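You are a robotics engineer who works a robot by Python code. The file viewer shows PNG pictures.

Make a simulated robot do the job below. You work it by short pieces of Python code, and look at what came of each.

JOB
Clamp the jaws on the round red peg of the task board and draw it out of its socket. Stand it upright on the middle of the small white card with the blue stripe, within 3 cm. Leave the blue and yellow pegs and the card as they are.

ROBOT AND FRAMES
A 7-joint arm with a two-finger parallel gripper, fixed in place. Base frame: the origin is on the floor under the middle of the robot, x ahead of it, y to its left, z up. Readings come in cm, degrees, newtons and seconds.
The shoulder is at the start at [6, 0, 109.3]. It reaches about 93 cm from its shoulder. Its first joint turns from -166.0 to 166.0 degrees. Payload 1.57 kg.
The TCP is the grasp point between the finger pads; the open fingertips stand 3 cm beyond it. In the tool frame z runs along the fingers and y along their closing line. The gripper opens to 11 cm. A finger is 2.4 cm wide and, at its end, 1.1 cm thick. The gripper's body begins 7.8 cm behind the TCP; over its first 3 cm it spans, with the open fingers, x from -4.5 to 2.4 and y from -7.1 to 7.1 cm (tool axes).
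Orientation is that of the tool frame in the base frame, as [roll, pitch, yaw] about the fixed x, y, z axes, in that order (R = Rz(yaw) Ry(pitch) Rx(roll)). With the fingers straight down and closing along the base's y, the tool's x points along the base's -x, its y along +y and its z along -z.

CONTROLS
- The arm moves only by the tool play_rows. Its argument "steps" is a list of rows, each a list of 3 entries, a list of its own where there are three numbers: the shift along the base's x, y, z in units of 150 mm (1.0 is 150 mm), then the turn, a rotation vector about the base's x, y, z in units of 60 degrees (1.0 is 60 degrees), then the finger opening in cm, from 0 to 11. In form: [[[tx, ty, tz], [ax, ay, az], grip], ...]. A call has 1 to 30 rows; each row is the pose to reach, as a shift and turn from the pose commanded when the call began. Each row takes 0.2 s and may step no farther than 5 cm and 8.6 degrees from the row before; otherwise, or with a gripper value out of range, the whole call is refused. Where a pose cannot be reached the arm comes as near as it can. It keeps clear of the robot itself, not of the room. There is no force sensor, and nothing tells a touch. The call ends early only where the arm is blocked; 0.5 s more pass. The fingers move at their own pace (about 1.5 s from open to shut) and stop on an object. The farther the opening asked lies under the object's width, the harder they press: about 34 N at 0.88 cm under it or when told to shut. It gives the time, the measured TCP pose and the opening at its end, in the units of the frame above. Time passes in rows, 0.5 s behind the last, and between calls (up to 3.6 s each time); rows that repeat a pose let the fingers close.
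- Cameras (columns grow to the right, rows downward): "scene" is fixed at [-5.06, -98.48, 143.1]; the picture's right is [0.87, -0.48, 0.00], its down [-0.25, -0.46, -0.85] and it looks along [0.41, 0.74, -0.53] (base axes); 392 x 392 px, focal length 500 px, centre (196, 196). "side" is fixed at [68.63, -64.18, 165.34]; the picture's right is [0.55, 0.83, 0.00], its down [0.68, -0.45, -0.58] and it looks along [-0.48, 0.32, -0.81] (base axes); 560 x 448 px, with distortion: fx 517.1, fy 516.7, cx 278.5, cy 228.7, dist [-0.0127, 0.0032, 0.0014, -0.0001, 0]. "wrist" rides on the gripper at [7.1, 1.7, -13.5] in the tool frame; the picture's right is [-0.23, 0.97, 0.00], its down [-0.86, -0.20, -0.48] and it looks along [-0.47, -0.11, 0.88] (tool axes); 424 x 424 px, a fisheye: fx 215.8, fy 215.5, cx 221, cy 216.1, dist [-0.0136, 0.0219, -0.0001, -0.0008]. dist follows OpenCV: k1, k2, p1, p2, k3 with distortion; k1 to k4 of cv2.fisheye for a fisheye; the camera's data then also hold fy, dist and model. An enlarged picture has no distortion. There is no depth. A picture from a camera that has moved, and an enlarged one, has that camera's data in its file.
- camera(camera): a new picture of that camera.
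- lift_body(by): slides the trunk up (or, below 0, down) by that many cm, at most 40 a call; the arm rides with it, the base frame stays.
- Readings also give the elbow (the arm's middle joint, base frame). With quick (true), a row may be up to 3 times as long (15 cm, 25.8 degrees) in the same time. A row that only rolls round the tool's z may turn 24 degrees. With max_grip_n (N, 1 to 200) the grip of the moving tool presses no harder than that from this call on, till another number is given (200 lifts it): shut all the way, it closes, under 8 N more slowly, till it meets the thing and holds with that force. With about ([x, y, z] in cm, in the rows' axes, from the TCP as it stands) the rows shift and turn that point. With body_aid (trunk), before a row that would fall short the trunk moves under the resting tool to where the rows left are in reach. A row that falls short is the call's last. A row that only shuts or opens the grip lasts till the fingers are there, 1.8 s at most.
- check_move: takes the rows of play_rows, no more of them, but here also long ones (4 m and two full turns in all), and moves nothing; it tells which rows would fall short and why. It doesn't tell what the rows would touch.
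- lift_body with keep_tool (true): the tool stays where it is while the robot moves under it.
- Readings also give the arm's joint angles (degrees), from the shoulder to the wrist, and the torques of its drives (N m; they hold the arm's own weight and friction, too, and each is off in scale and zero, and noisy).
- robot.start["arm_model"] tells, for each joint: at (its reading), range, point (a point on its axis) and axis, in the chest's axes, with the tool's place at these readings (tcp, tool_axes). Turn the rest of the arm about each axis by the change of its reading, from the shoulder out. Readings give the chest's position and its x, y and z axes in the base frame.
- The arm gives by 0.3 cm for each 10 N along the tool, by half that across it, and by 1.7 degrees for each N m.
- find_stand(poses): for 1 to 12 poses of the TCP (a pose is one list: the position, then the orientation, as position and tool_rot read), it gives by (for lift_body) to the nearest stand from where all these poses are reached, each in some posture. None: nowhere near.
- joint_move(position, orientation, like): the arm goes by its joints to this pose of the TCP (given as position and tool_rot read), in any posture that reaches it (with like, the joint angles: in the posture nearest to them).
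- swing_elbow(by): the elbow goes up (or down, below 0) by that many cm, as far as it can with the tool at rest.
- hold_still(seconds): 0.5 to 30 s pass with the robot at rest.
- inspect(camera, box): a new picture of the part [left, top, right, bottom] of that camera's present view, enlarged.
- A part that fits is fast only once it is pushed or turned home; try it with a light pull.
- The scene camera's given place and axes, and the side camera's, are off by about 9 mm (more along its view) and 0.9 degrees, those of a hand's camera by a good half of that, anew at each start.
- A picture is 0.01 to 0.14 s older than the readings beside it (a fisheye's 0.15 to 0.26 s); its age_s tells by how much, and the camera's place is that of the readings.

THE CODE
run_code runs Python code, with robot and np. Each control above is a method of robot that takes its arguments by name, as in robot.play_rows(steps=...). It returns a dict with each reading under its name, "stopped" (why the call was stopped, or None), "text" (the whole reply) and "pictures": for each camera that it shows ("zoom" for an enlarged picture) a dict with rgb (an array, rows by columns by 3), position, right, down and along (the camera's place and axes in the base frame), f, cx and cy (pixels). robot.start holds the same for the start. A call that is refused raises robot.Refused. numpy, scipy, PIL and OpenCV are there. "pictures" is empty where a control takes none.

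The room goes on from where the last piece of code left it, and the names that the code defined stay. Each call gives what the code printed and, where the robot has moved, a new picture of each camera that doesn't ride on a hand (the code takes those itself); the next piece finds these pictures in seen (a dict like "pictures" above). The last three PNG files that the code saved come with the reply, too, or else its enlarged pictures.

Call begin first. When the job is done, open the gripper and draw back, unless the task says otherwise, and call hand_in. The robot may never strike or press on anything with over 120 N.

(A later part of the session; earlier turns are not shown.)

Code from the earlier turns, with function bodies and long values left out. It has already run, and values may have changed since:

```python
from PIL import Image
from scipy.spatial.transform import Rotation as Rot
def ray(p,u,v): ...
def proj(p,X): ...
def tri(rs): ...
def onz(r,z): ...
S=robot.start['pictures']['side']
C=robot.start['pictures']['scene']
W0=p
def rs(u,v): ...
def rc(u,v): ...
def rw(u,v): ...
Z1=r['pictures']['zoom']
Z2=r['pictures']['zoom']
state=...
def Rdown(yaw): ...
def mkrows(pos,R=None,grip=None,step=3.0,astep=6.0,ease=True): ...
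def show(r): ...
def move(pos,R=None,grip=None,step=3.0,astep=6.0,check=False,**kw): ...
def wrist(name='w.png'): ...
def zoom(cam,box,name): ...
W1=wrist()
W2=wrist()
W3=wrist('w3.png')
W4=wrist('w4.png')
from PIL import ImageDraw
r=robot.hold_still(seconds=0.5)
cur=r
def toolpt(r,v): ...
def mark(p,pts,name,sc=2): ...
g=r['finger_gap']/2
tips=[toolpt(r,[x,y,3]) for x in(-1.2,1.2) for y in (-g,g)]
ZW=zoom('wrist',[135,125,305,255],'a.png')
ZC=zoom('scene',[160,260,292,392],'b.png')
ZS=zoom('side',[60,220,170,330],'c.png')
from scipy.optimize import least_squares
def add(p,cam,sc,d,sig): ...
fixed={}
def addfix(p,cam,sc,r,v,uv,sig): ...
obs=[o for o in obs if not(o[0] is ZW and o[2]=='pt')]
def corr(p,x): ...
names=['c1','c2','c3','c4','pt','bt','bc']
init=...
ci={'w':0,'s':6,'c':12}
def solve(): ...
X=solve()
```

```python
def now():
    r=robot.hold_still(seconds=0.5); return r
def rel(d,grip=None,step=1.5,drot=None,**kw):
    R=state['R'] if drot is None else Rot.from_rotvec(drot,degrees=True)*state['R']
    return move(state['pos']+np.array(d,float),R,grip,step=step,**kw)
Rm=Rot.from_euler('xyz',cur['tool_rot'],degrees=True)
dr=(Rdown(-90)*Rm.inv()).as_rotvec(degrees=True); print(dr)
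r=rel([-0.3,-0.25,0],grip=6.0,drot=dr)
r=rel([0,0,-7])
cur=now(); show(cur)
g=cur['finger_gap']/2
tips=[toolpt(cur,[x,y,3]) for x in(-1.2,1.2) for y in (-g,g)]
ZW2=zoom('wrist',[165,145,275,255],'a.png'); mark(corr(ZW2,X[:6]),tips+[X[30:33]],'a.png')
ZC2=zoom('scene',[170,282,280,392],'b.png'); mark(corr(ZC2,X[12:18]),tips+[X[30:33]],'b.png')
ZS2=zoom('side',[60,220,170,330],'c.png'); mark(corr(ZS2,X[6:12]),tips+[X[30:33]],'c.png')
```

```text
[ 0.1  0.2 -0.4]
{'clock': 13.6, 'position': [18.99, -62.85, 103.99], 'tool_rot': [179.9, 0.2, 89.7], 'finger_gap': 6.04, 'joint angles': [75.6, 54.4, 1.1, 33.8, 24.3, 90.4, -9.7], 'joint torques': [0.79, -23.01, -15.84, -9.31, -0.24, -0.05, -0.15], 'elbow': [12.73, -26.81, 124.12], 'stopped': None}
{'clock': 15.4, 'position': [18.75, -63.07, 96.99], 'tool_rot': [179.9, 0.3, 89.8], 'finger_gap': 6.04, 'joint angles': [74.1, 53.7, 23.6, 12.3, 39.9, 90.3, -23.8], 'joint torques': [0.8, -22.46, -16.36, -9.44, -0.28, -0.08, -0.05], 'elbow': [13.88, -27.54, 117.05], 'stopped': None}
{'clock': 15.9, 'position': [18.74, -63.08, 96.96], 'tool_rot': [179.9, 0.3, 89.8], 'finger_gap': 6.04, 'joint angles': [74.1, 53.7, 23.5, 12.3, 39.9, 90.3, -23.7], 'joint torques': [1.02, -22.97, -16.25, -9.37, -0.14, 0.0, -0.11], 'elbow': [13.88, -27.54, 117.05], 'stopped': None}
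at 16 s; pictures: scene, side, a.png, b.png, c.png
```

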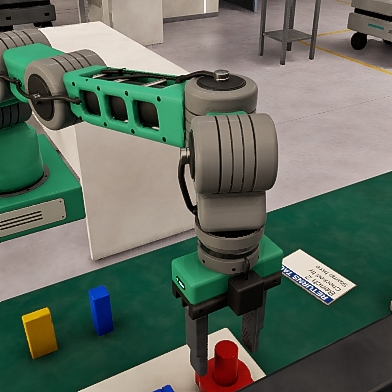

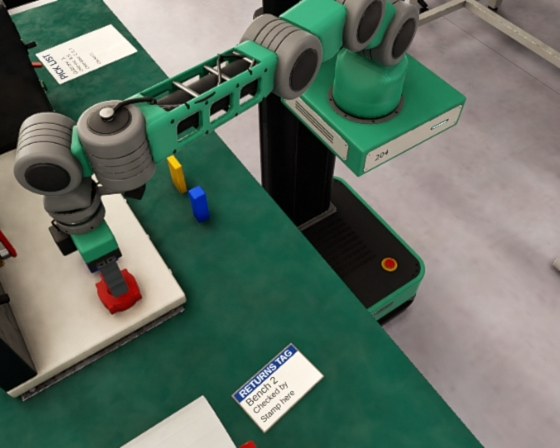

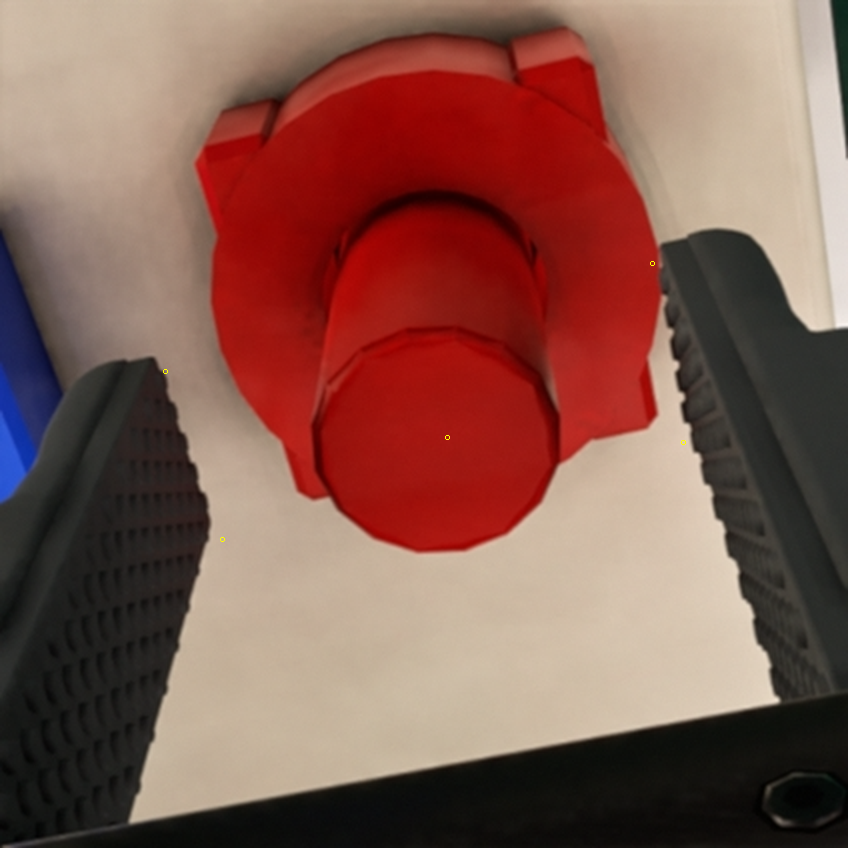

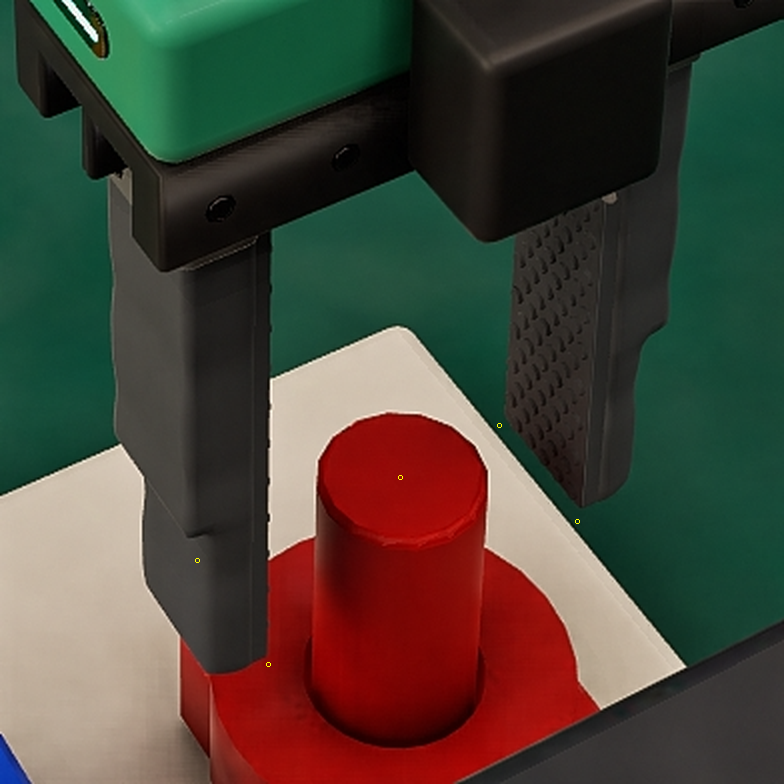

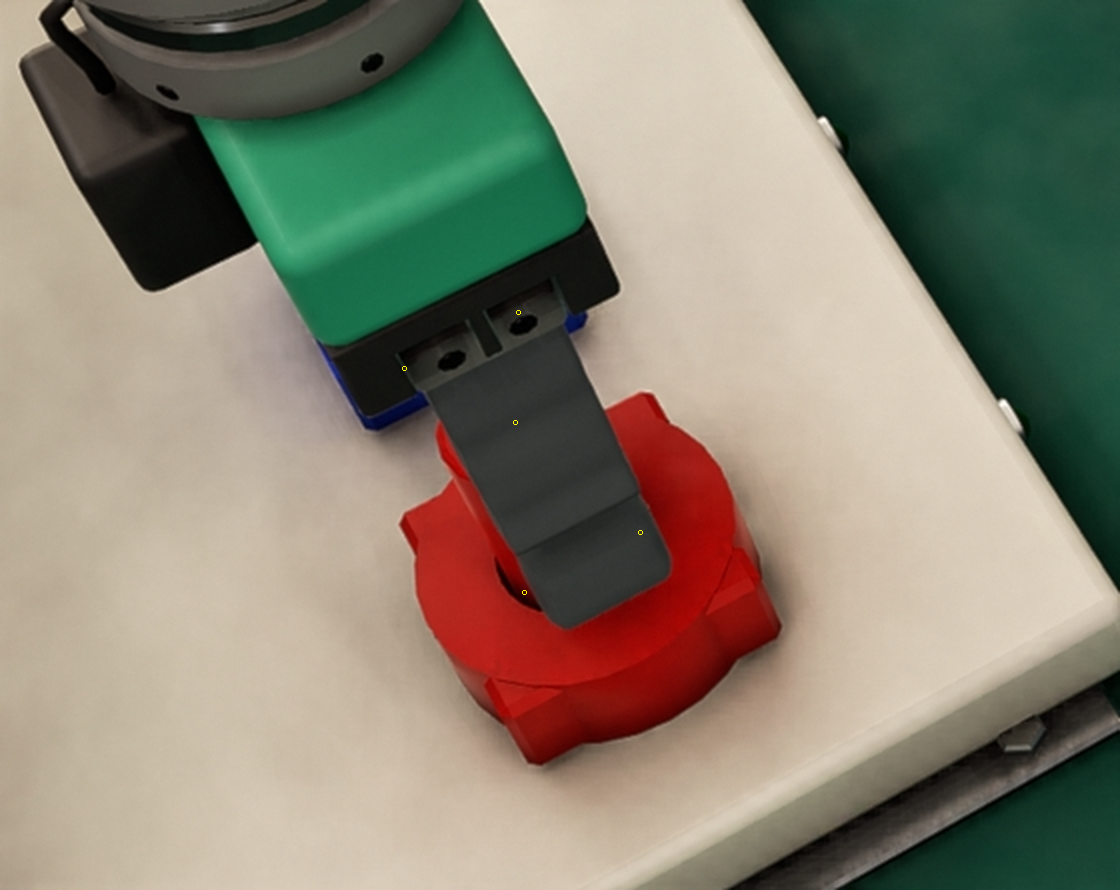

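```python
r=rel([0,0,4])
r=robot.lift_body(by=-10,keep_tool=True); show(r); print(r['text'])
move(state['pos']+[0,0,-7],check=True)
print(robot.find_stand(poses=[[18.85,-63.2,94.2,180,0,90],[45.7,-49.1,92,180,0,90],[45.7,-49.1,108,180,0,90]])['text'])
```

```text
{'clock': 17.3, 'position': [18.91, -62.91, 101.17], 'tool_rot': [179.9, 0.3, 89.8], 'finger_gap': 6.04, 'joint angles': [75.0, 52.5, 11.2, 25.8, 30.6, 90.3, -15.4], 'joint torques': [1.17, -21.87, -15.74, -8.91, -0.14, 0.12, -0.12], 'elbow': [13.7, -27.34, 121.3], 'stopped': None}
{'clock': 19.4, 'position': [18.9, -62.93, 101.22], 'tool_rot': [-180.0, 0.2, 89.7], 'finger_gap': 6.04, 'joint angles': [75.7, 50.9, 11.8, 26.8, 23.8, 90.3, -9.2], 'joint torques': [0.77, -22.78, -16.27, -9.42, -0.16, 0.03, -0.12], 'elbow': [12.83, -26.93, 121.25], 'stopped': None}
clock: 19.4
position: [18.9, -62.93, 101.22]
tool_rot: [-180.0, 0.2, 89.7]
finger_gap: 6.04
joint angles: [75.7, 50.9, 11.8, 26.8, 23.8, 90.3, -9.2]
joint torques: [0.77, -22.78, -16.27, -9.42, -0.16, 0.03, -0.12]
elbow: [12.83, -26.93, 121.25]
out of reach, approached as far as the arm can: row 1
trunk travel left (down, up): [-48.4, 10.6]
chest position: [-0.0, -0.03, 107.74]
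chest axes: [[1.0, 0.0, 0.0], [0.0, 1.0, 0.0001], [0.0, -0.0001, 1.0]]
every row is in reach
by: 10.0
at 19 s; pictures: scene, side
```

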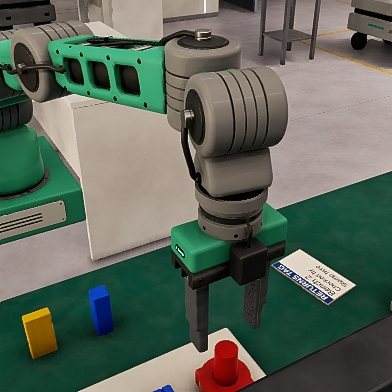

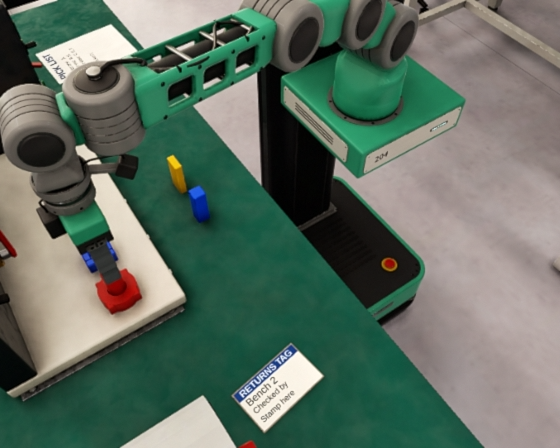

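```python
cur=now()
state['pos']=np.array(cur['position']); state['R']=Rot.from_euler('xyz',cur['tool_rot'],degrees=True)
r=move([18.85,-63.15,97.0],Rdown(-90),step=1.2)
d=np.array([18.85,-63.15,94.3])-r['position']
r=rel(d,step=0.8)
cur=now(); show(cur); print(cur['chest position'])
g=cur['finger_gap']/2
tips=[toolpt(cur,[x,y,3]) for x in(-1.2,1.2) for y in (-g,g)]
ZW2=zoom('wrist',[165,145,275,255],'a.png'); mark(corr(ZW2,X[:6]),tips+[X[30:33]],'a.png')
ZC2=zoom('scene',[170,282,280,392],'b.png'); mark(corr(ZC2,X[12:18]),tips+[X[30:33]],'b.png')
ZS2=zoom('side',[60,220,170,330],'c.png'); mark(corr(ZS2,X[6:12]),tips+[X[30:33]],'c.png')
```

```text
{'clock': 21.5, 'position': [18.81, -63.13, 96.77], 'tool_rot': [179.9, 0.3, 89.8], 'finger_gap': 6.04, 'joint angles': [75.0, 51.6, 26.1, 11.7, 32.0, 90.3, -16.7], 'joint torques': [0.62, -22.97, -15.62, -9.76, -0.04, -0.01, -0.01], 'elbow': [13.39, -27.53, 117.13], 'stopped': None}
{'clock': 23.2, 'position': [18.76, -63.28, 94.32], 'tool_rot': [179.8, 0.1, 90.2], 'finger_gap': 6.04, 'joint angles': [74.2, 57.3, 28.2, 4.1, 39.7, 90.4, -24.1], 'joint torques': [0.46, -23.19, -16.2, -9.1, -0.2, -0.02, -0.06], 'elbow': [13.97, -28.02, 114.71], 'stopped': None}
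{'clock': 23.7, 'position': [18.83, -63.14, 94.47], 'tool_rot': [179.9, 0.1, 90.2], 'finger_gap': 6.04, 'joint angles': [74.2, 57.1, 28.2, 4.3, 39.6, 90.3, -24.1], 'joint torques': [0.61, -23.42, -16.0, -8.91, -0.26, 0.01, -0.08], 'elbow': [13.99, -28.0, 114.7], 'stopped': None}
[-0.05, -0.01, 108.69]
at 24 s; pictures: scene, side, a.png, b.png, c.png
```

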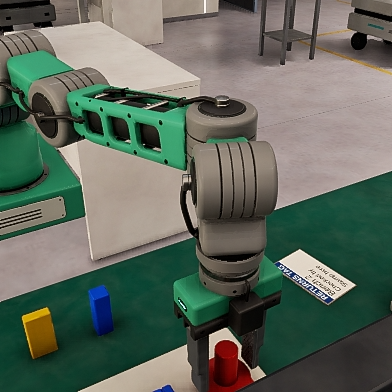

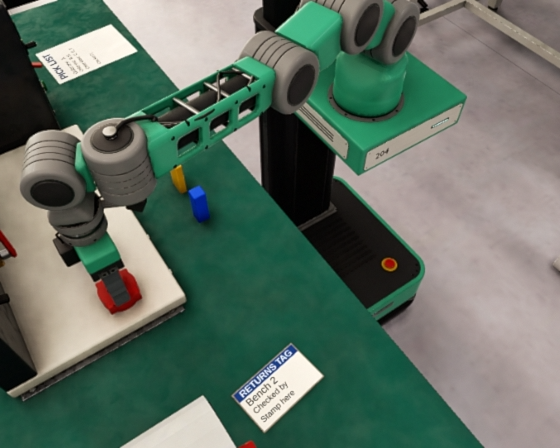

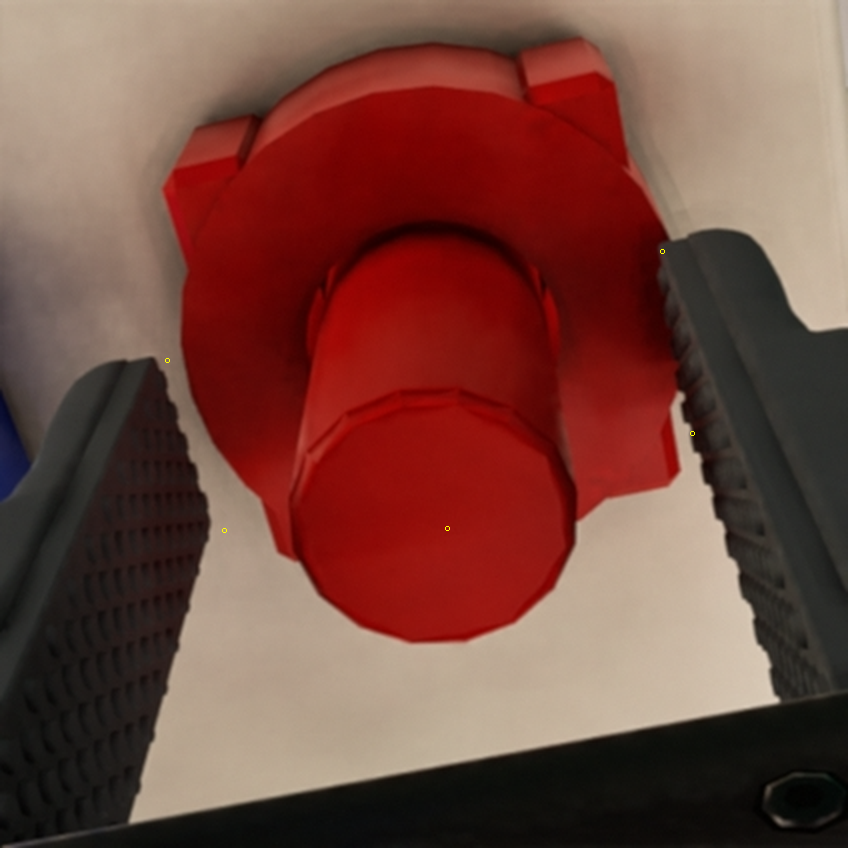

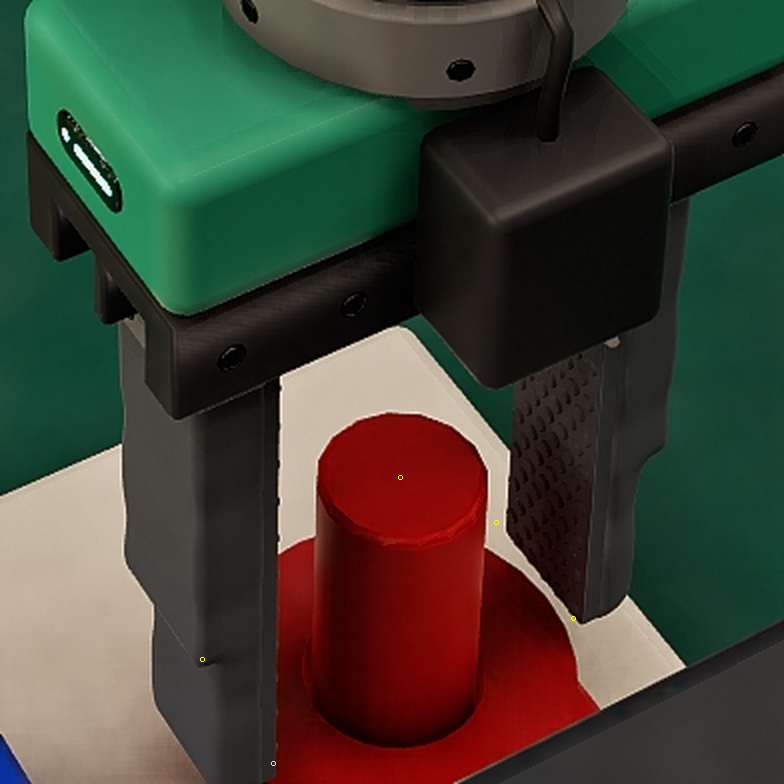

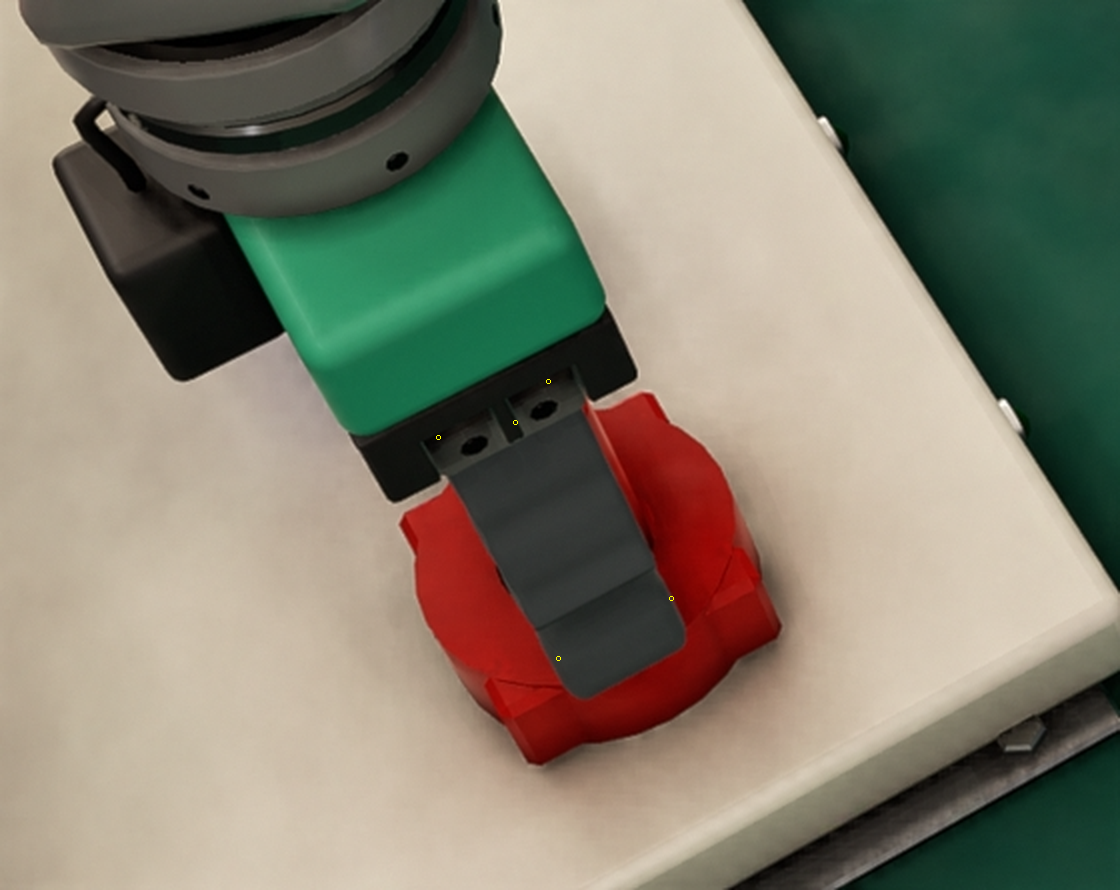

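```python
r=robot.play_rows(steps=[[[0,0,0],[0,0,0],0.0]]*4); show(r); state['grip']=0.0
G=now(); show(G)
zoom('scene',[170,282,280,392],'a.png')
r=rel([0,0,1.0],step=0.3)
ZC3=zoom('scene',[170,282,280,392],'b.png')
ZW3=zoom('wrist',[165,145,275,255],'c.png')
```

```text
{'clock': 25.5, 'position': [18.85, -63.11, 94.52], 'tool_rot': [179.9, 0.1, 90.2], 'finger_gap': 2.79, 'joint angles': [74.2, 56.9, 28.1, 4.7, 39.5, 90.2, -23.9], 'joint torques': [0.65, -22.05, -14.69, -8.11, -0.19, 0.2, -0.1], 'elbow': [14.02, -27.8, 114.8], 'stopped': None}
{'clock': 26.0, 'position': [18.85, -63.11, 94.52], 'tool_rot': [179.9, 0.1, 90.2], 'finger_gap': 2.79, 'joint angles': [74.2, 56.9, 28.1, 4.7, 39.5, 90.2, -23.9], 'joint torques': [0.47, -22.07, -14.54, -8.7, -0.16, 0.23, -0.09], 'elbow': [14.02, -27.8, 114.8], 'stopped': None}
{'clock': 27.7, 'position': [19.0, -63.22, 95.44], 'tool_rot': [179.9, 0.1, 90.2], 'finger_gap': 2.79, 'joint angles': [73.8, 58.6, 25.1, 5.9, 43.6, 90.3, -27.6], 'joint torques': [1.44, -23.26, -15.89, -9.41, -0.18, 0.03, -0.14], 'elbow': [14.04, -28.0, 115.9], 'stopped': None}
at 28 s; pictures: scene, side, a.png, b.png, c.png
```

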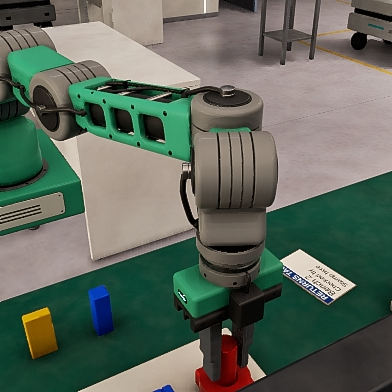

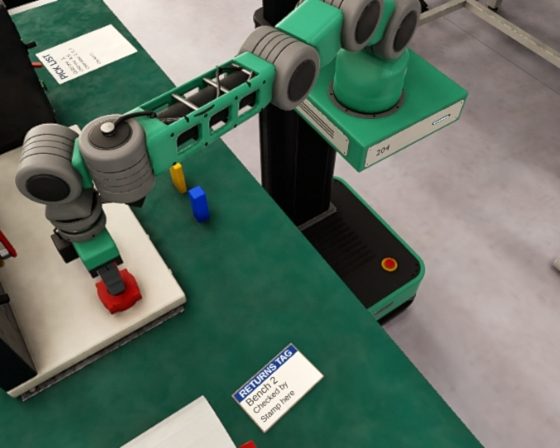

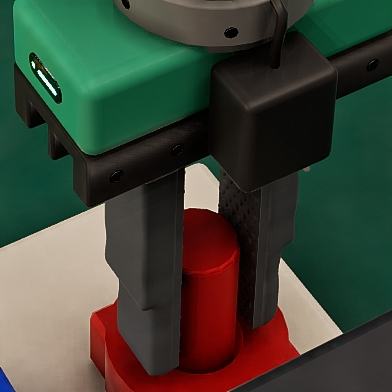

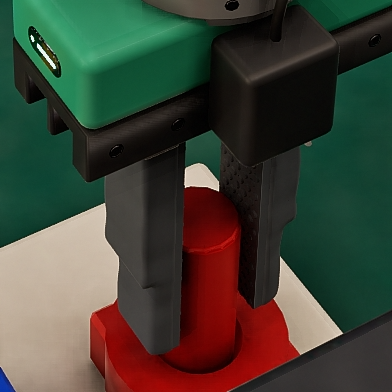

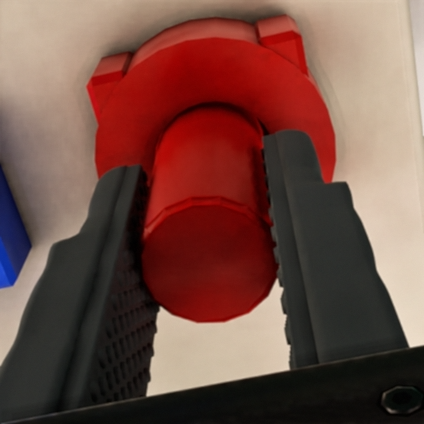

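```python
r=rel([-0.1,0.08,1.5],step=0.4)
d=np.array([18.87,-63.13,99])-r['position']
r=rel(d,step=0.5)
zoom('scene',[170,282,280,392],'a.png')
r=rel([0,0,4],step=0.8)
H=now(); show(H)
ZC4=zoom('scene',[170,282,280,392],'b.png')
ZS4=zoom('side',[60,220,170,330],'c.png')
```

```text
{'clock': 29.4, 'position': [18.83, -63.14, 96.97], 'tool_rot': [179.4, 0.4, 90.3], 'finger_gap': 2.79, 'joint angles': [73.5, 60.1, 21.9, 7.2, 48.9, 90.6, -32.7], 'joint torques': [2.23, -24.1, -15.59, -8.58, 0.15, 0.08, -0.13], 'elbow': [14.25, -28.13, 117.0], 'stopped': None}
{'clock': 31.1, 'position': [18.77, -63.09, 99.0], 'tool_rot': [179.9, 0.1, 90.2], 'finger_gap': 2.79, 'joint angles': [73.8, 57.7, 17.7, 14.3, 44.9, 90.3, -28.9], 'joint torques': [0.8, -23.51, -16.07, -9.25, -0.22, -0.03, -0.08], 'elbow': [14.27, -28.3, 119.5], 'stopped': None}
{'clock': 32.9, 'position': [18.76, -63.11, 102.97], 'tool_rot': [179.9, 0.1, 90.2], 'finger_gap': 2.79, 'joint angles': [74.7, 55.6, 7.1, 26.9, 34.3, 90.3, -19.2], 'joint torques': [1.09, -22.99, -15.81, -9.87, -0.05, 0.17, -0.11], 'elbow': [13.63, -27.65, 123.36], 'stopped': None}
{'clock': 33.4, 'position': [18.75, -63.12, 102.95], 'tool_rot': [179.9, 0.0, 90.2], 'finger_gap': 2.79, 'joint angles': [74.7, 55.7, 7.1, 26.8, 34.4, 90.4, -19.3], 'joint torques': [0.99, -23.46, -16.4, -9.42, -0.14, -0.02, -0.14], 'elbow': [13.63, -27.65, 123.36], 'stopped': None}
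at 33 s; pictures: scene, side, a.png, b.png, c.png
```

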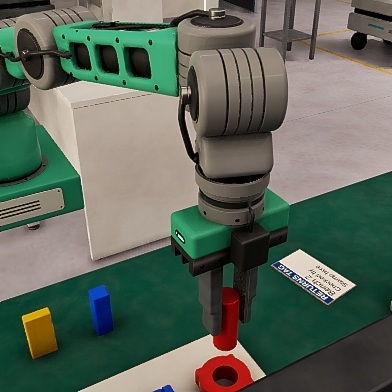

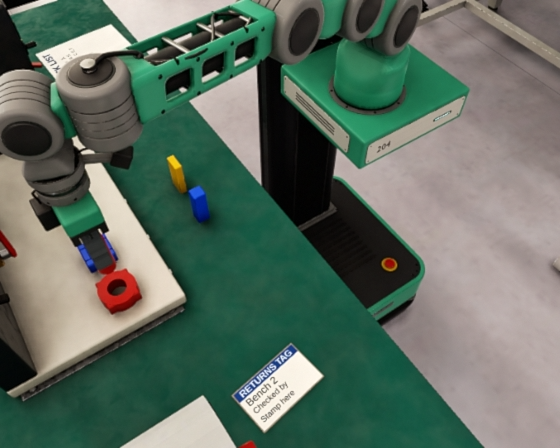

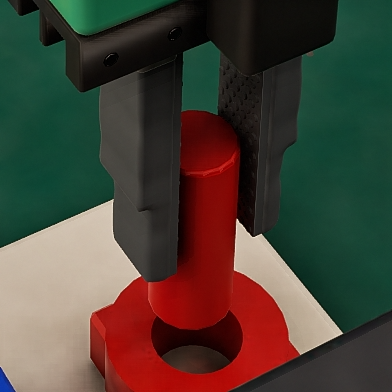

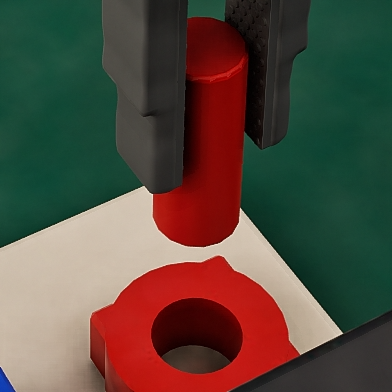

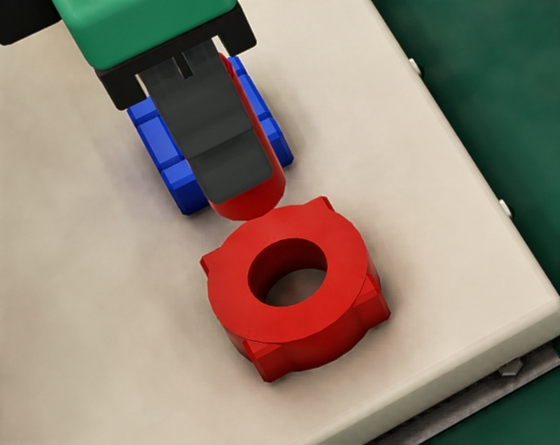

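```python
cs=lambda p:corr(p,X[6:12]); cc=lambda p:corr(p,X[12:18]); cw=lambda p:corr(p,X[:6])
print('bottom',tri([ray(cc(ZC4),196.5,212),ray(cs(ZS4),249,186)]))
print('socket floor', tri([ray(cc(ZC4),195,381),ray(cs(ZS4),302,302)]))
w=lambda p,u,v:ray(cw(p),u/2-.25,v/2-.25)
print('box front-left foot',tri([w(W1,680,366),w(W2,661,162),w(W3,713,299),w(W4,778,250)]))
print('red switch',tri([w(W0,108,476),w(W1,773,396),w(W2,763,229),w(W3,825,318)]))
print('blue btn',tri([w(W0,139,464),w(W1,753,378),w(W2,741,199),w(W3,797,309)]))
print('box top',tri([ray(cs(S),407/2,792/2),w(W1,838,500)]))
card=X[18:30].reshape(4,3).mean(0); print(card)
move([30,-50,105],check=True)
move([card[0],card[1],105],check=True)
```

```text
bottom (array([ 18.81, -62.87,  96.58]), array([0.07, 0.07]))
socket floor (array([ 19.03, -63.08,  87.99]), array([0.02, 0.02]))
box front-left foot (array([ 50.62, -61.3 ,  85.95]), array([0.22, 0.14, 0.14, 0.06]))
red switch (array([ 54.06, -59.27, 101.37]), array([0.12, 0.18, 0.14, 0.03]))
blue btn (array([ 56.38, -60.52,  94.8 ]), array([0.11, 0.19, 0.04, 0.13]))
box top (array([ 51.06, -61.24, 115.32]), array([0.07, 0.07]))
[ 45.69 -49.09  85.28]
every row is in reach
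every row is in reach
at 33 s; pictures: scene, side
```

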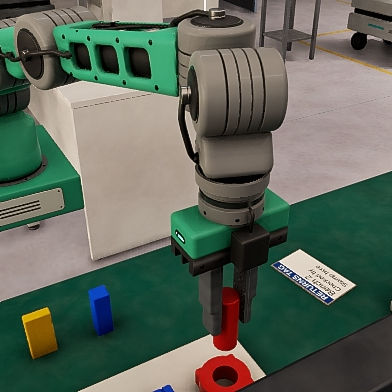

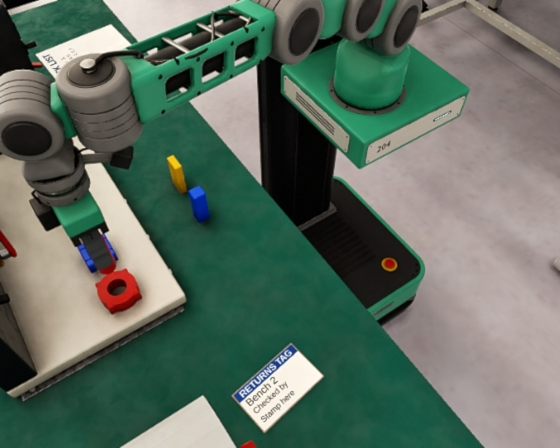

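```python
r=move([28,-50,105],step=2.5)
r=move([card[0],card[1],102],step=2.5)
move([card[0],card[1],91.0],check=True)
cur=now(); show(cur); print(cur['chest position'])
W5=wrist('a.png')
ZC5=zoom('scene',[255,190,375,310],'b.png')
ZS5=zoom('side',[210,320,350,440],'c.png')
```

```text
{'clock': 35.8, 'position': [27.91, -50.14, 104.81], 'tool_rot': [179.9, 0.0, 90.2], 'finger_gap': 2.79, 'joint angles': [58.8, 23.4, 50.2, 16.2, 70.1, 90.2, -39.1], 'joint torques': [1.12, -18.59, -15.73, -9.67, -0.08, 0.14, -0.08], 'elbow': [17.52, -18.75, 125.36], 'stopped': None}
{'clock': 38.7, 'position': [45.72, -49.06, 101.85], 'tool_rot': [179.9, 0.0, 90.2], 'finger_gap': 2.79, 'joint angles': [45.9, 52.4, 14.7, 22.6, 47.3, 90.1, -3.5], 'joint torques': [1.43, -22.51, -16.11, -9.45, -0.14, 0.04, -0.11], 'elbow': [25.58, -20.09, 122.41], 'stopped': None}
every row is in reach
{'clock': 39.2, 'position': [45.7, -49.09, 101.85], 'tool_rot': [179.9, 0.1, 90.2], 'finger_gap': 2.79, 'joint angles': [46.0, 52.4, 14.9, 22.4, 47.5, 90.2, -3.6], 'joint torques': [0.94, -23.44, -15.73, -9.32, -0.16, 0.0, -0.13], 'elbow': [25.51, -20.42, 122.39], 'stopped': None}
[0.06, -0.13, 110.26]
at 39 s; pictures: scene, side, a.png, b.png, c.png
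```

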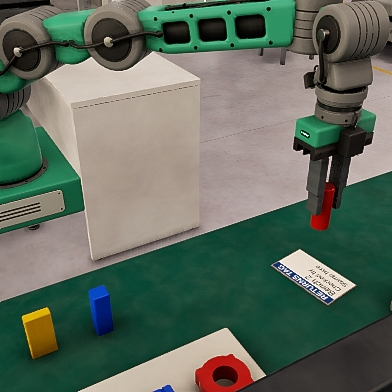

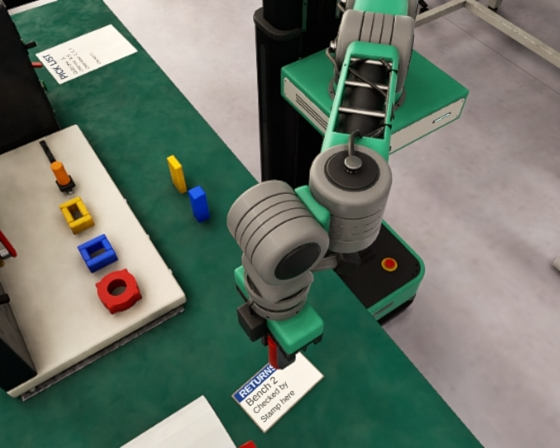

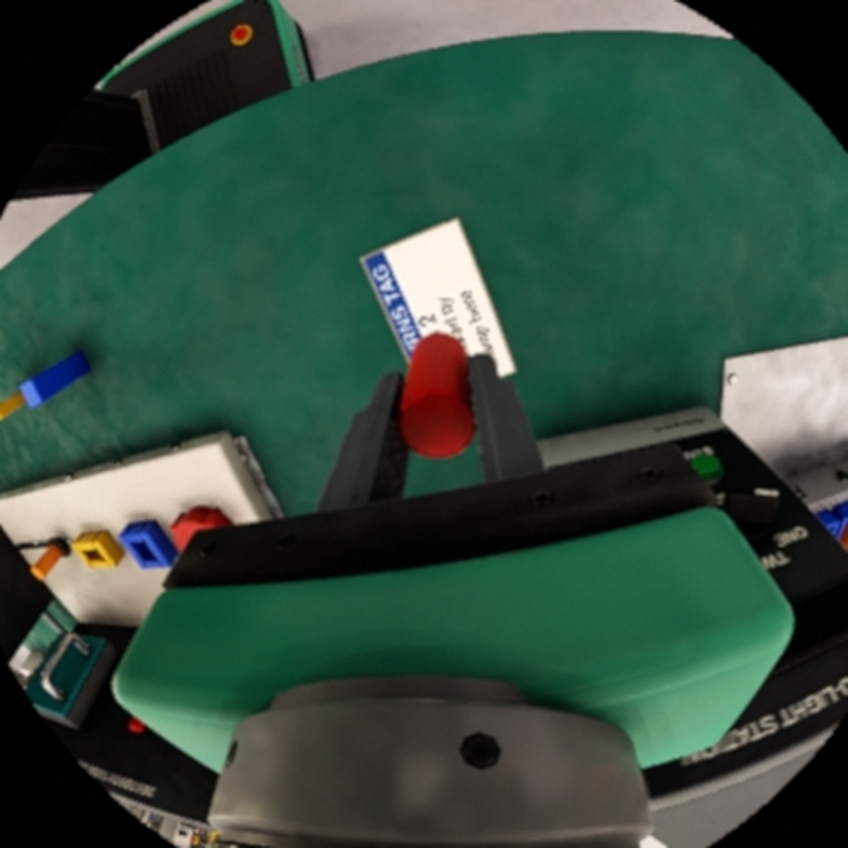

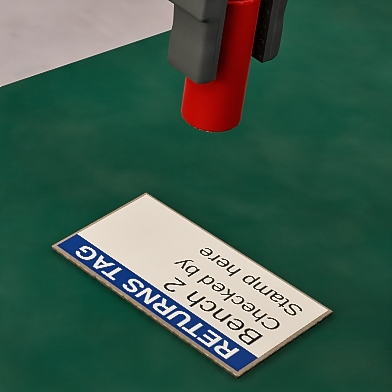

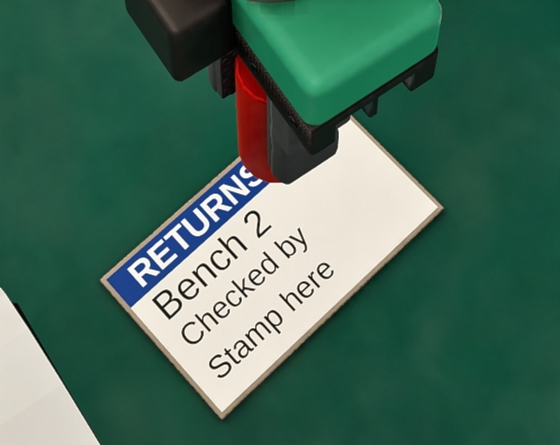

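```python
r=move([card[0],card[1],94.0],step=1.2)
cur=now(); show(cur); print(cur['chest position'])
def circ(c,rad,n=24): return [np.array(c)+rad*np.array([np.cos(a),np.sin(a),0]) for a in np.linspace(0,2*np.pi,n,endpoint=False)]
P=np.array(cur['position'])
pts=circ(P+[0.05,0.2,-6.4],1.5)+circ(P+[0.05,0.2,0.75],1.5)+list(X[18:30].reshape(4,3))
ZW6=zoom('wrist',[160,105,280,235],'a.png'); mark(cw(ZW6),pts,'a.png')
ZC6=zoom('scene',[265,212,361,308],'b.png'); mark(cc(ZC6),pts,'b.png')
ZS6=zoom('side',[215,335,340,435],'c.png'); mark(cs(ZS6),pts,'c.png')
```

```text
{'clock': 41.6, 'position': [45.57, -49.04, 93.98], 'tool_rot': [179.9, 0.1, 90.2], 'finger_gap': 2.79, 'joint angles': [45.1, 61.2, 27.5, 1.1, 59.2, 90.1, -14.6], 'joint torques': [0.57, -23.24, -15.7, -9.0, -0.12, 0.13, -0.06], 'elbow': [26.93, -20.94, 114.42], 'stopped': None}
{'clock': 42.1, 'position': [45.58, -49.05, 93.94], 'tool_rot': [179.9, 0.1, 90.2], 'finger_gap': 2.79, 'joint angles': [45.1, 61.3, 27.3, 1.1, 59.4, 90.1, -14.7], 'joint torques': [0.96, -24.07, -15.79, -9.15, -0.17, 0.05, -0.03], 'elbow': [26.68, -20.7, 114.03], 'stopped': None}
[0.07, -0.13, 110.26]
at 42 s; pictures: scene, side, a.png, b.png, c.png
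```

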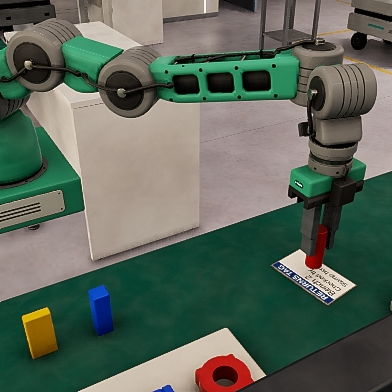

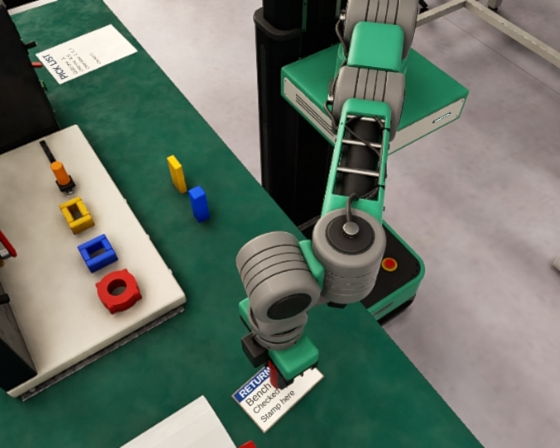

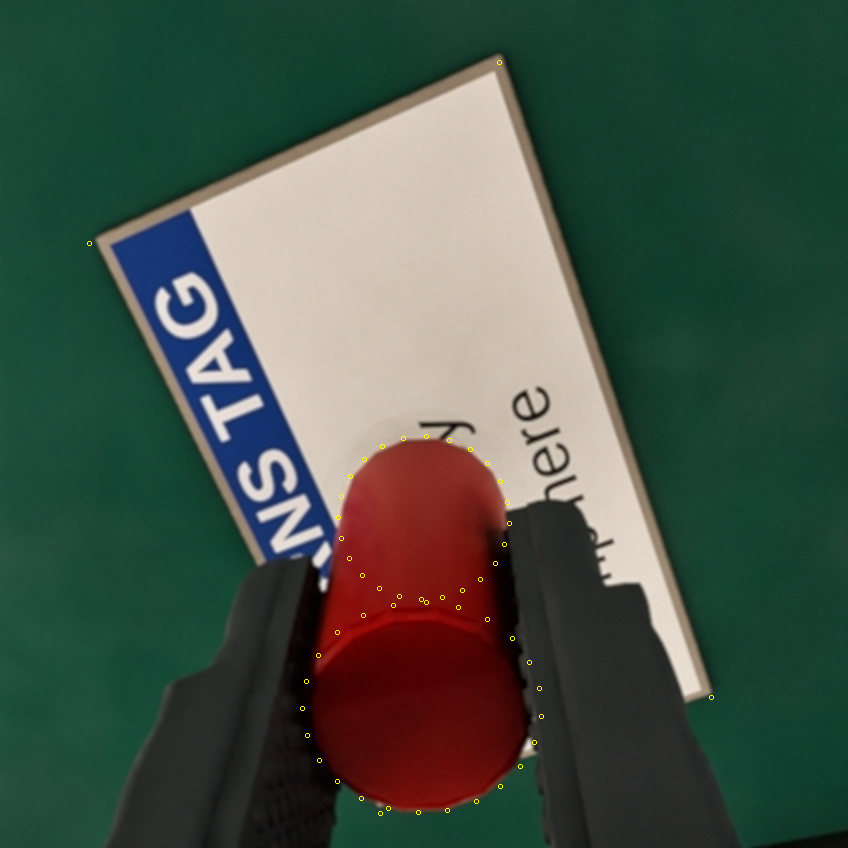

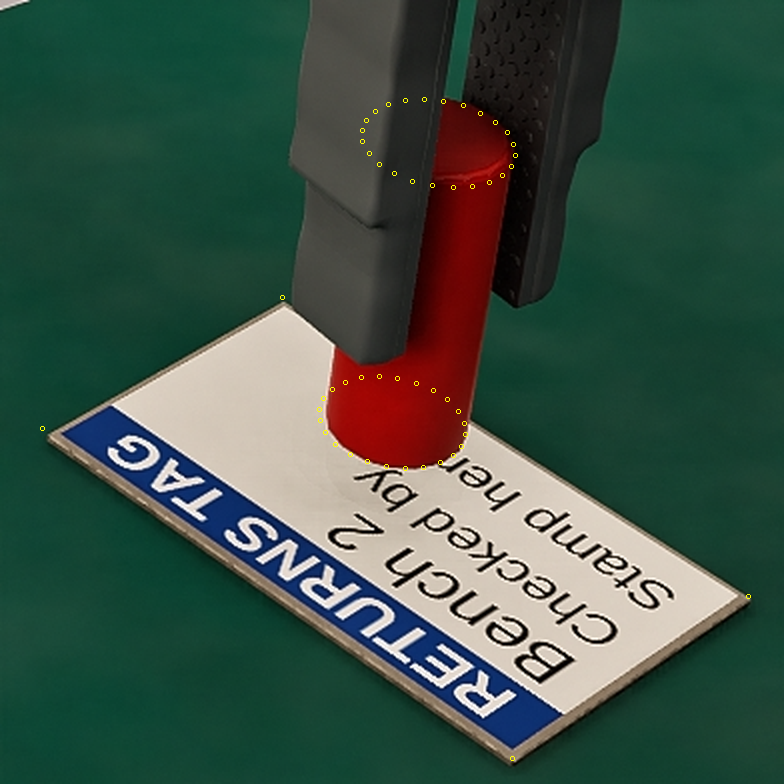

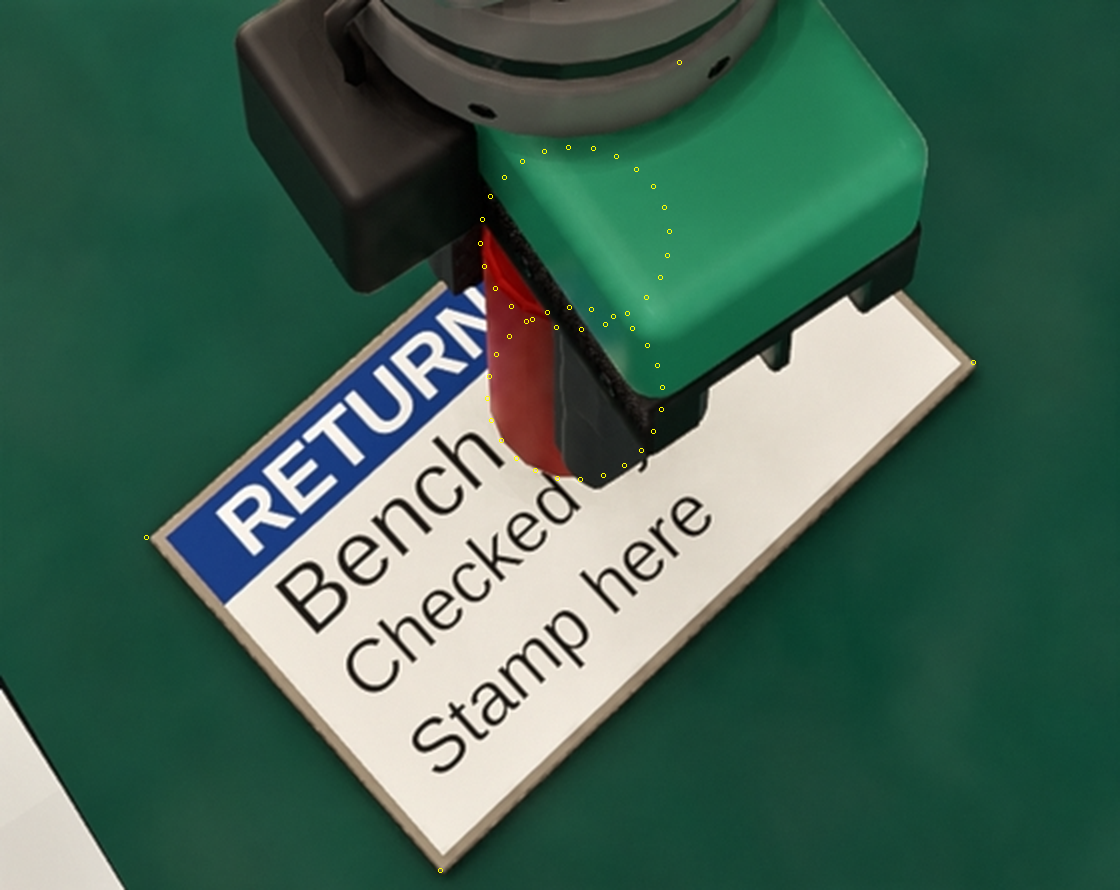

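```python
r=rel([0,0,8],step=1.5)
r=robot.lift_body(by=-6); show(r); print(r['text'])
cur=now()
state['pos']=np.array(cur['position']); state['R']=Rot.from_euler('xyz',cur['tool_rot'],degrees=True)
move([card[0],card[1],91.0],check=True)
r=move([card[0],card[1]-0.1,93.0],Rdown(-90),step=0.7)
cur=now(); show(cur); print(cur['chest position'])
ZC7=zoom('scene',[280,237,346,303],'b.png')
```

```text
{'clock': 44.4, 'position': [45.73, -49.12, 101.75], 'tool_rot': [179.9, 0.0, 90.2], 'finger_gap': 2.79, 'joint angles': [45.9, 52.7, 14.7, 22.4, 47.5, 90.2, -3.6], 'joint torques': [0.79, -22.67, -16.27, -9.13, -0.15, -0.04, -0.1], 'elbow': [25.81, -20.33, 122.29], 'stopped': None}
{'clock': 46.0, 'position': [45.62, -49.08, 100.24], 'tool_rot': [179.9, 0.1, 90.2], 'finger_gap': 2.79, 'joint angles': [45.7, 53.7, 18.2, 17.8, 50.7, 90.1, -6.6], 'joint torques': [0.55, -23.4, -16.18, -9.43, -0.12, 0.02, -0.12], 'elbow': [26.14, -20.62, 121.02], 'stopped': None}
clock: 46.0
position: [45.62, -49.08, 100.24]
tool_rot: [179.9, 0.1, 90.2]
finger_gap: 2.79
joint angles: [45.7, 53.7, 18.2, 17.8, 50.7, 90.1, -6.6]
joint torques: [0.55, -23.4, -16.18, -9.43, -0.12, 0.02, -0.12]
elbow: [26.14, -20.62, 121.02]
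out of reach, approached as far as the arm can: row 1
trunk travel left (down, up): [-50.8, 8.2]
chest position: [0.06, -0.13, 110.26]
chest axes: [[1.0, 0.0, 0.0], [0.0, 1.0, 0.0001], [0.0, -0.0001, 1.0]]
every row is in reach
{'clock': 50.2, 'position': [45.71, -49.18, 92.95], 'tool_rot': [179.9, 0.1, 90.2], 'finger_gap': 2.79, 'joint angles': [44.6, 74.6, 14.0, 1.1, 69.1, 90.1, -23.9], 'joint torques': [0.72, -23.77, -16.13, -8.94, -0.22, 0.08, -0.12], 'elbow': [27.73, -21.66, 113.41], 'stopped': None}
{'clock': 50.7, 'position': [45.72, -49.18, 92.95], 'tool_rot': [179.9, 0.1, 90.2], 'finger_gap': 2.79, 'joint angles': [44.6, 74.6, 14.0, 1.1, 69.1, 90.1, -23.8], 'joint torques': [0.64, -24.7, -15.93, -9.03, -0.17, 0.05, -0.1], 'elbow': [27.73, -21.66, 113.41], 'stopped': None}
[0.02, -0.03, 112.81]
at 51 s; pictures: scene, side, b.png
```

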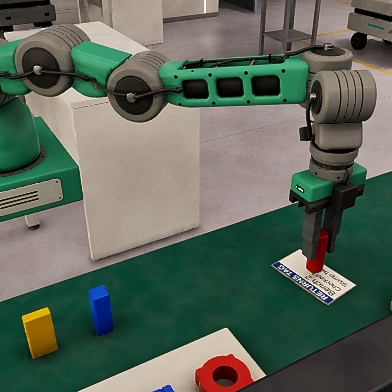

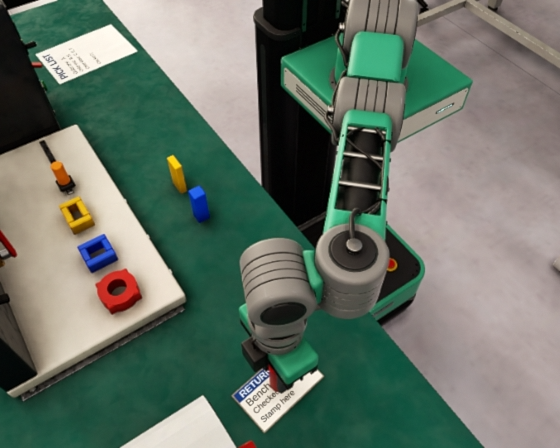

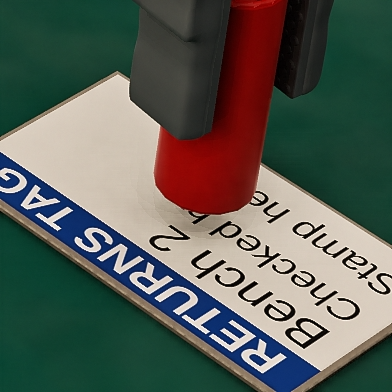

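```python
base=np.array(cur['joint torques'])
for i,dz in enumerate([0.5,0.4,0.25,0.2,0.2,0.2,0.2]):
    r=robot.play_rows(steps=[[[0,0,-dz/30],[0,0,0],0.0],[[0,0,-dz/15],[0,0,0],0.0],[[0,0,-dz/15],[0,0,0],0.0]])
    state['pos']=state['pos']+[0,0,-dz]
    t=np.array(r['joint torques'])
    print(state['pos'],r['position'],r['tool_rot'],r['joint angles'],t,r['chest position'][2],r['stopped'], 'short' if 'out of reach' in r['text'] else '')
    if t[1]-base[1]>3 and t[2]-base[2]>1.5 or r['stopped'] or 'out of reach' in r['text']: break
ZC8=zoom('scene',[280,237,346,303],'b.png')
ZW8=zoom('wrist',[180,135,260,225],'a.png')
```

```text
[ 45.69 -49.19  92.5 ] [45.8, -49.32, 92.57] [179.9, 0.0, 90.2] [44.5, 76.6, 12.0, 1.1, 70.0, 90.1, -24.8] [  0.84 -24.59 -15.52  -9.07  -0.1   -0.04  -0.09] 112.81 None 
[ 45.69 -49.19  92.1 ] [45.62, -49.23, 92.18] [179.9, 0.0, 90.2] [44.5, 78.2, 10.5, 1.1, 71.3, 90.1, -26.0] [  0.78 -24.67 -15.81  -9.3   -0.15   0.1   -0.13] 112.81 None 
[ 45.69 -49.19  91.85] [45.82, -49.39, 91.88] [179.9, 0.1, 90.2] [44.4, 82.4, 2.1, 5.2, 74.2, 90.1, -28.9] [  0.91 -24.36 -15.36  -8.9   -0.14   0.18  -0.13] 112.62 None 
[ 45.69 -49.19  91.65] [45.74, -49.27, 91.57] [179.9, 0.1, 90.2] [44.3, 82.8, 2.5, 4.5, 75.1, 90.1, -29.6] [  0.45 -24.79 -15.42  -9.02  -0.12  -0.06  -0.11] 112.62 None 
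[ 45.69 -49.19  91.45] [45.65, -49.22, 91.64] [179.8, 0.0, 90.2] [44.4, 82.9, 2.4, 4.5, 74.6, 90.2, -29.2] [  0.57 -22.67 -14.    -8.44  -0.08  -0.2   -0.04] 112.63 None 
[ 45.69 -49.19  91.25] [45.81, -49.36, 91.61] [180.0, 0.1, 90.1] [44.4, 83.0, 2.1, 4.9, 73.5, 90.0, -28.1] [  0.86 -20.98 -12.91  -7.1   -0.4   -0.14  -0.16] 112.63 None
at 55 s; pictures: scene, side, b.png, a.png
```

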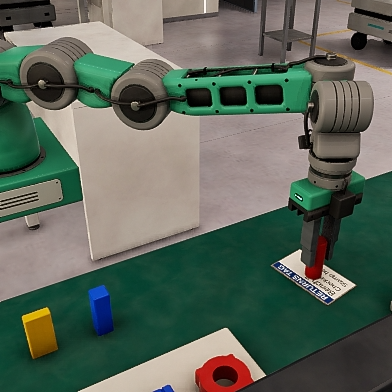

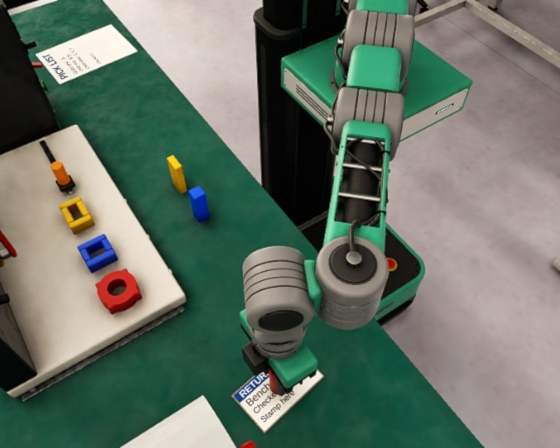

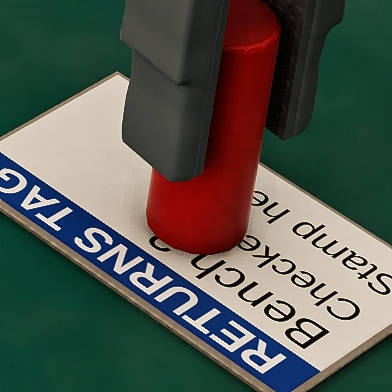

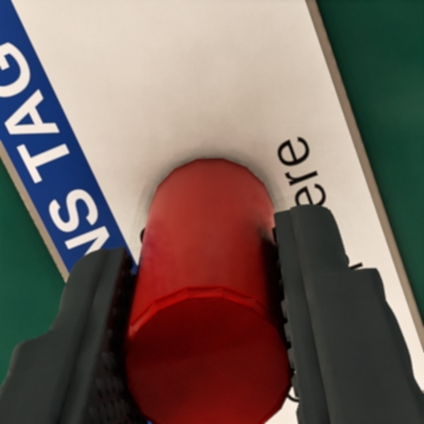

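```python
up=[0,0,0.2/15]
r=robot.play_rows(steps=[[up,[0,0,0],0.0],[up,[0,0,0],0.0]]+[[up,[0,0,0],g] for g in (2.4,2.8,3.2,3.6,4.2,5,6,7,7)]); show(r)
state['pos']=state['pos']+[0,0,0.2]; state['grip']=7.0
zoom('scene',[275,222,355,302],'b.png'); zoom('wrist',[160,135,280,255],'a.png')
```

```text
{'clock': 58.1, 'position': [45.82, -49.26, 91.57], 'tool_rot': [179.9, -0.1, 90.3], 'finger_gap': 7.05, 'joint angles': [44.3, 83.1, 2.1, 4.8, 73.7, 90.0, -28.1], 'joint torques': [0.95, -24.46, -15.33, -8.73, -0.14, -0.02, -0.12], 'elbow': [28.85, -21.98, 111.96], 'stopped': None}
at 58 s; pictures: scene, side, b.png, a.png
```

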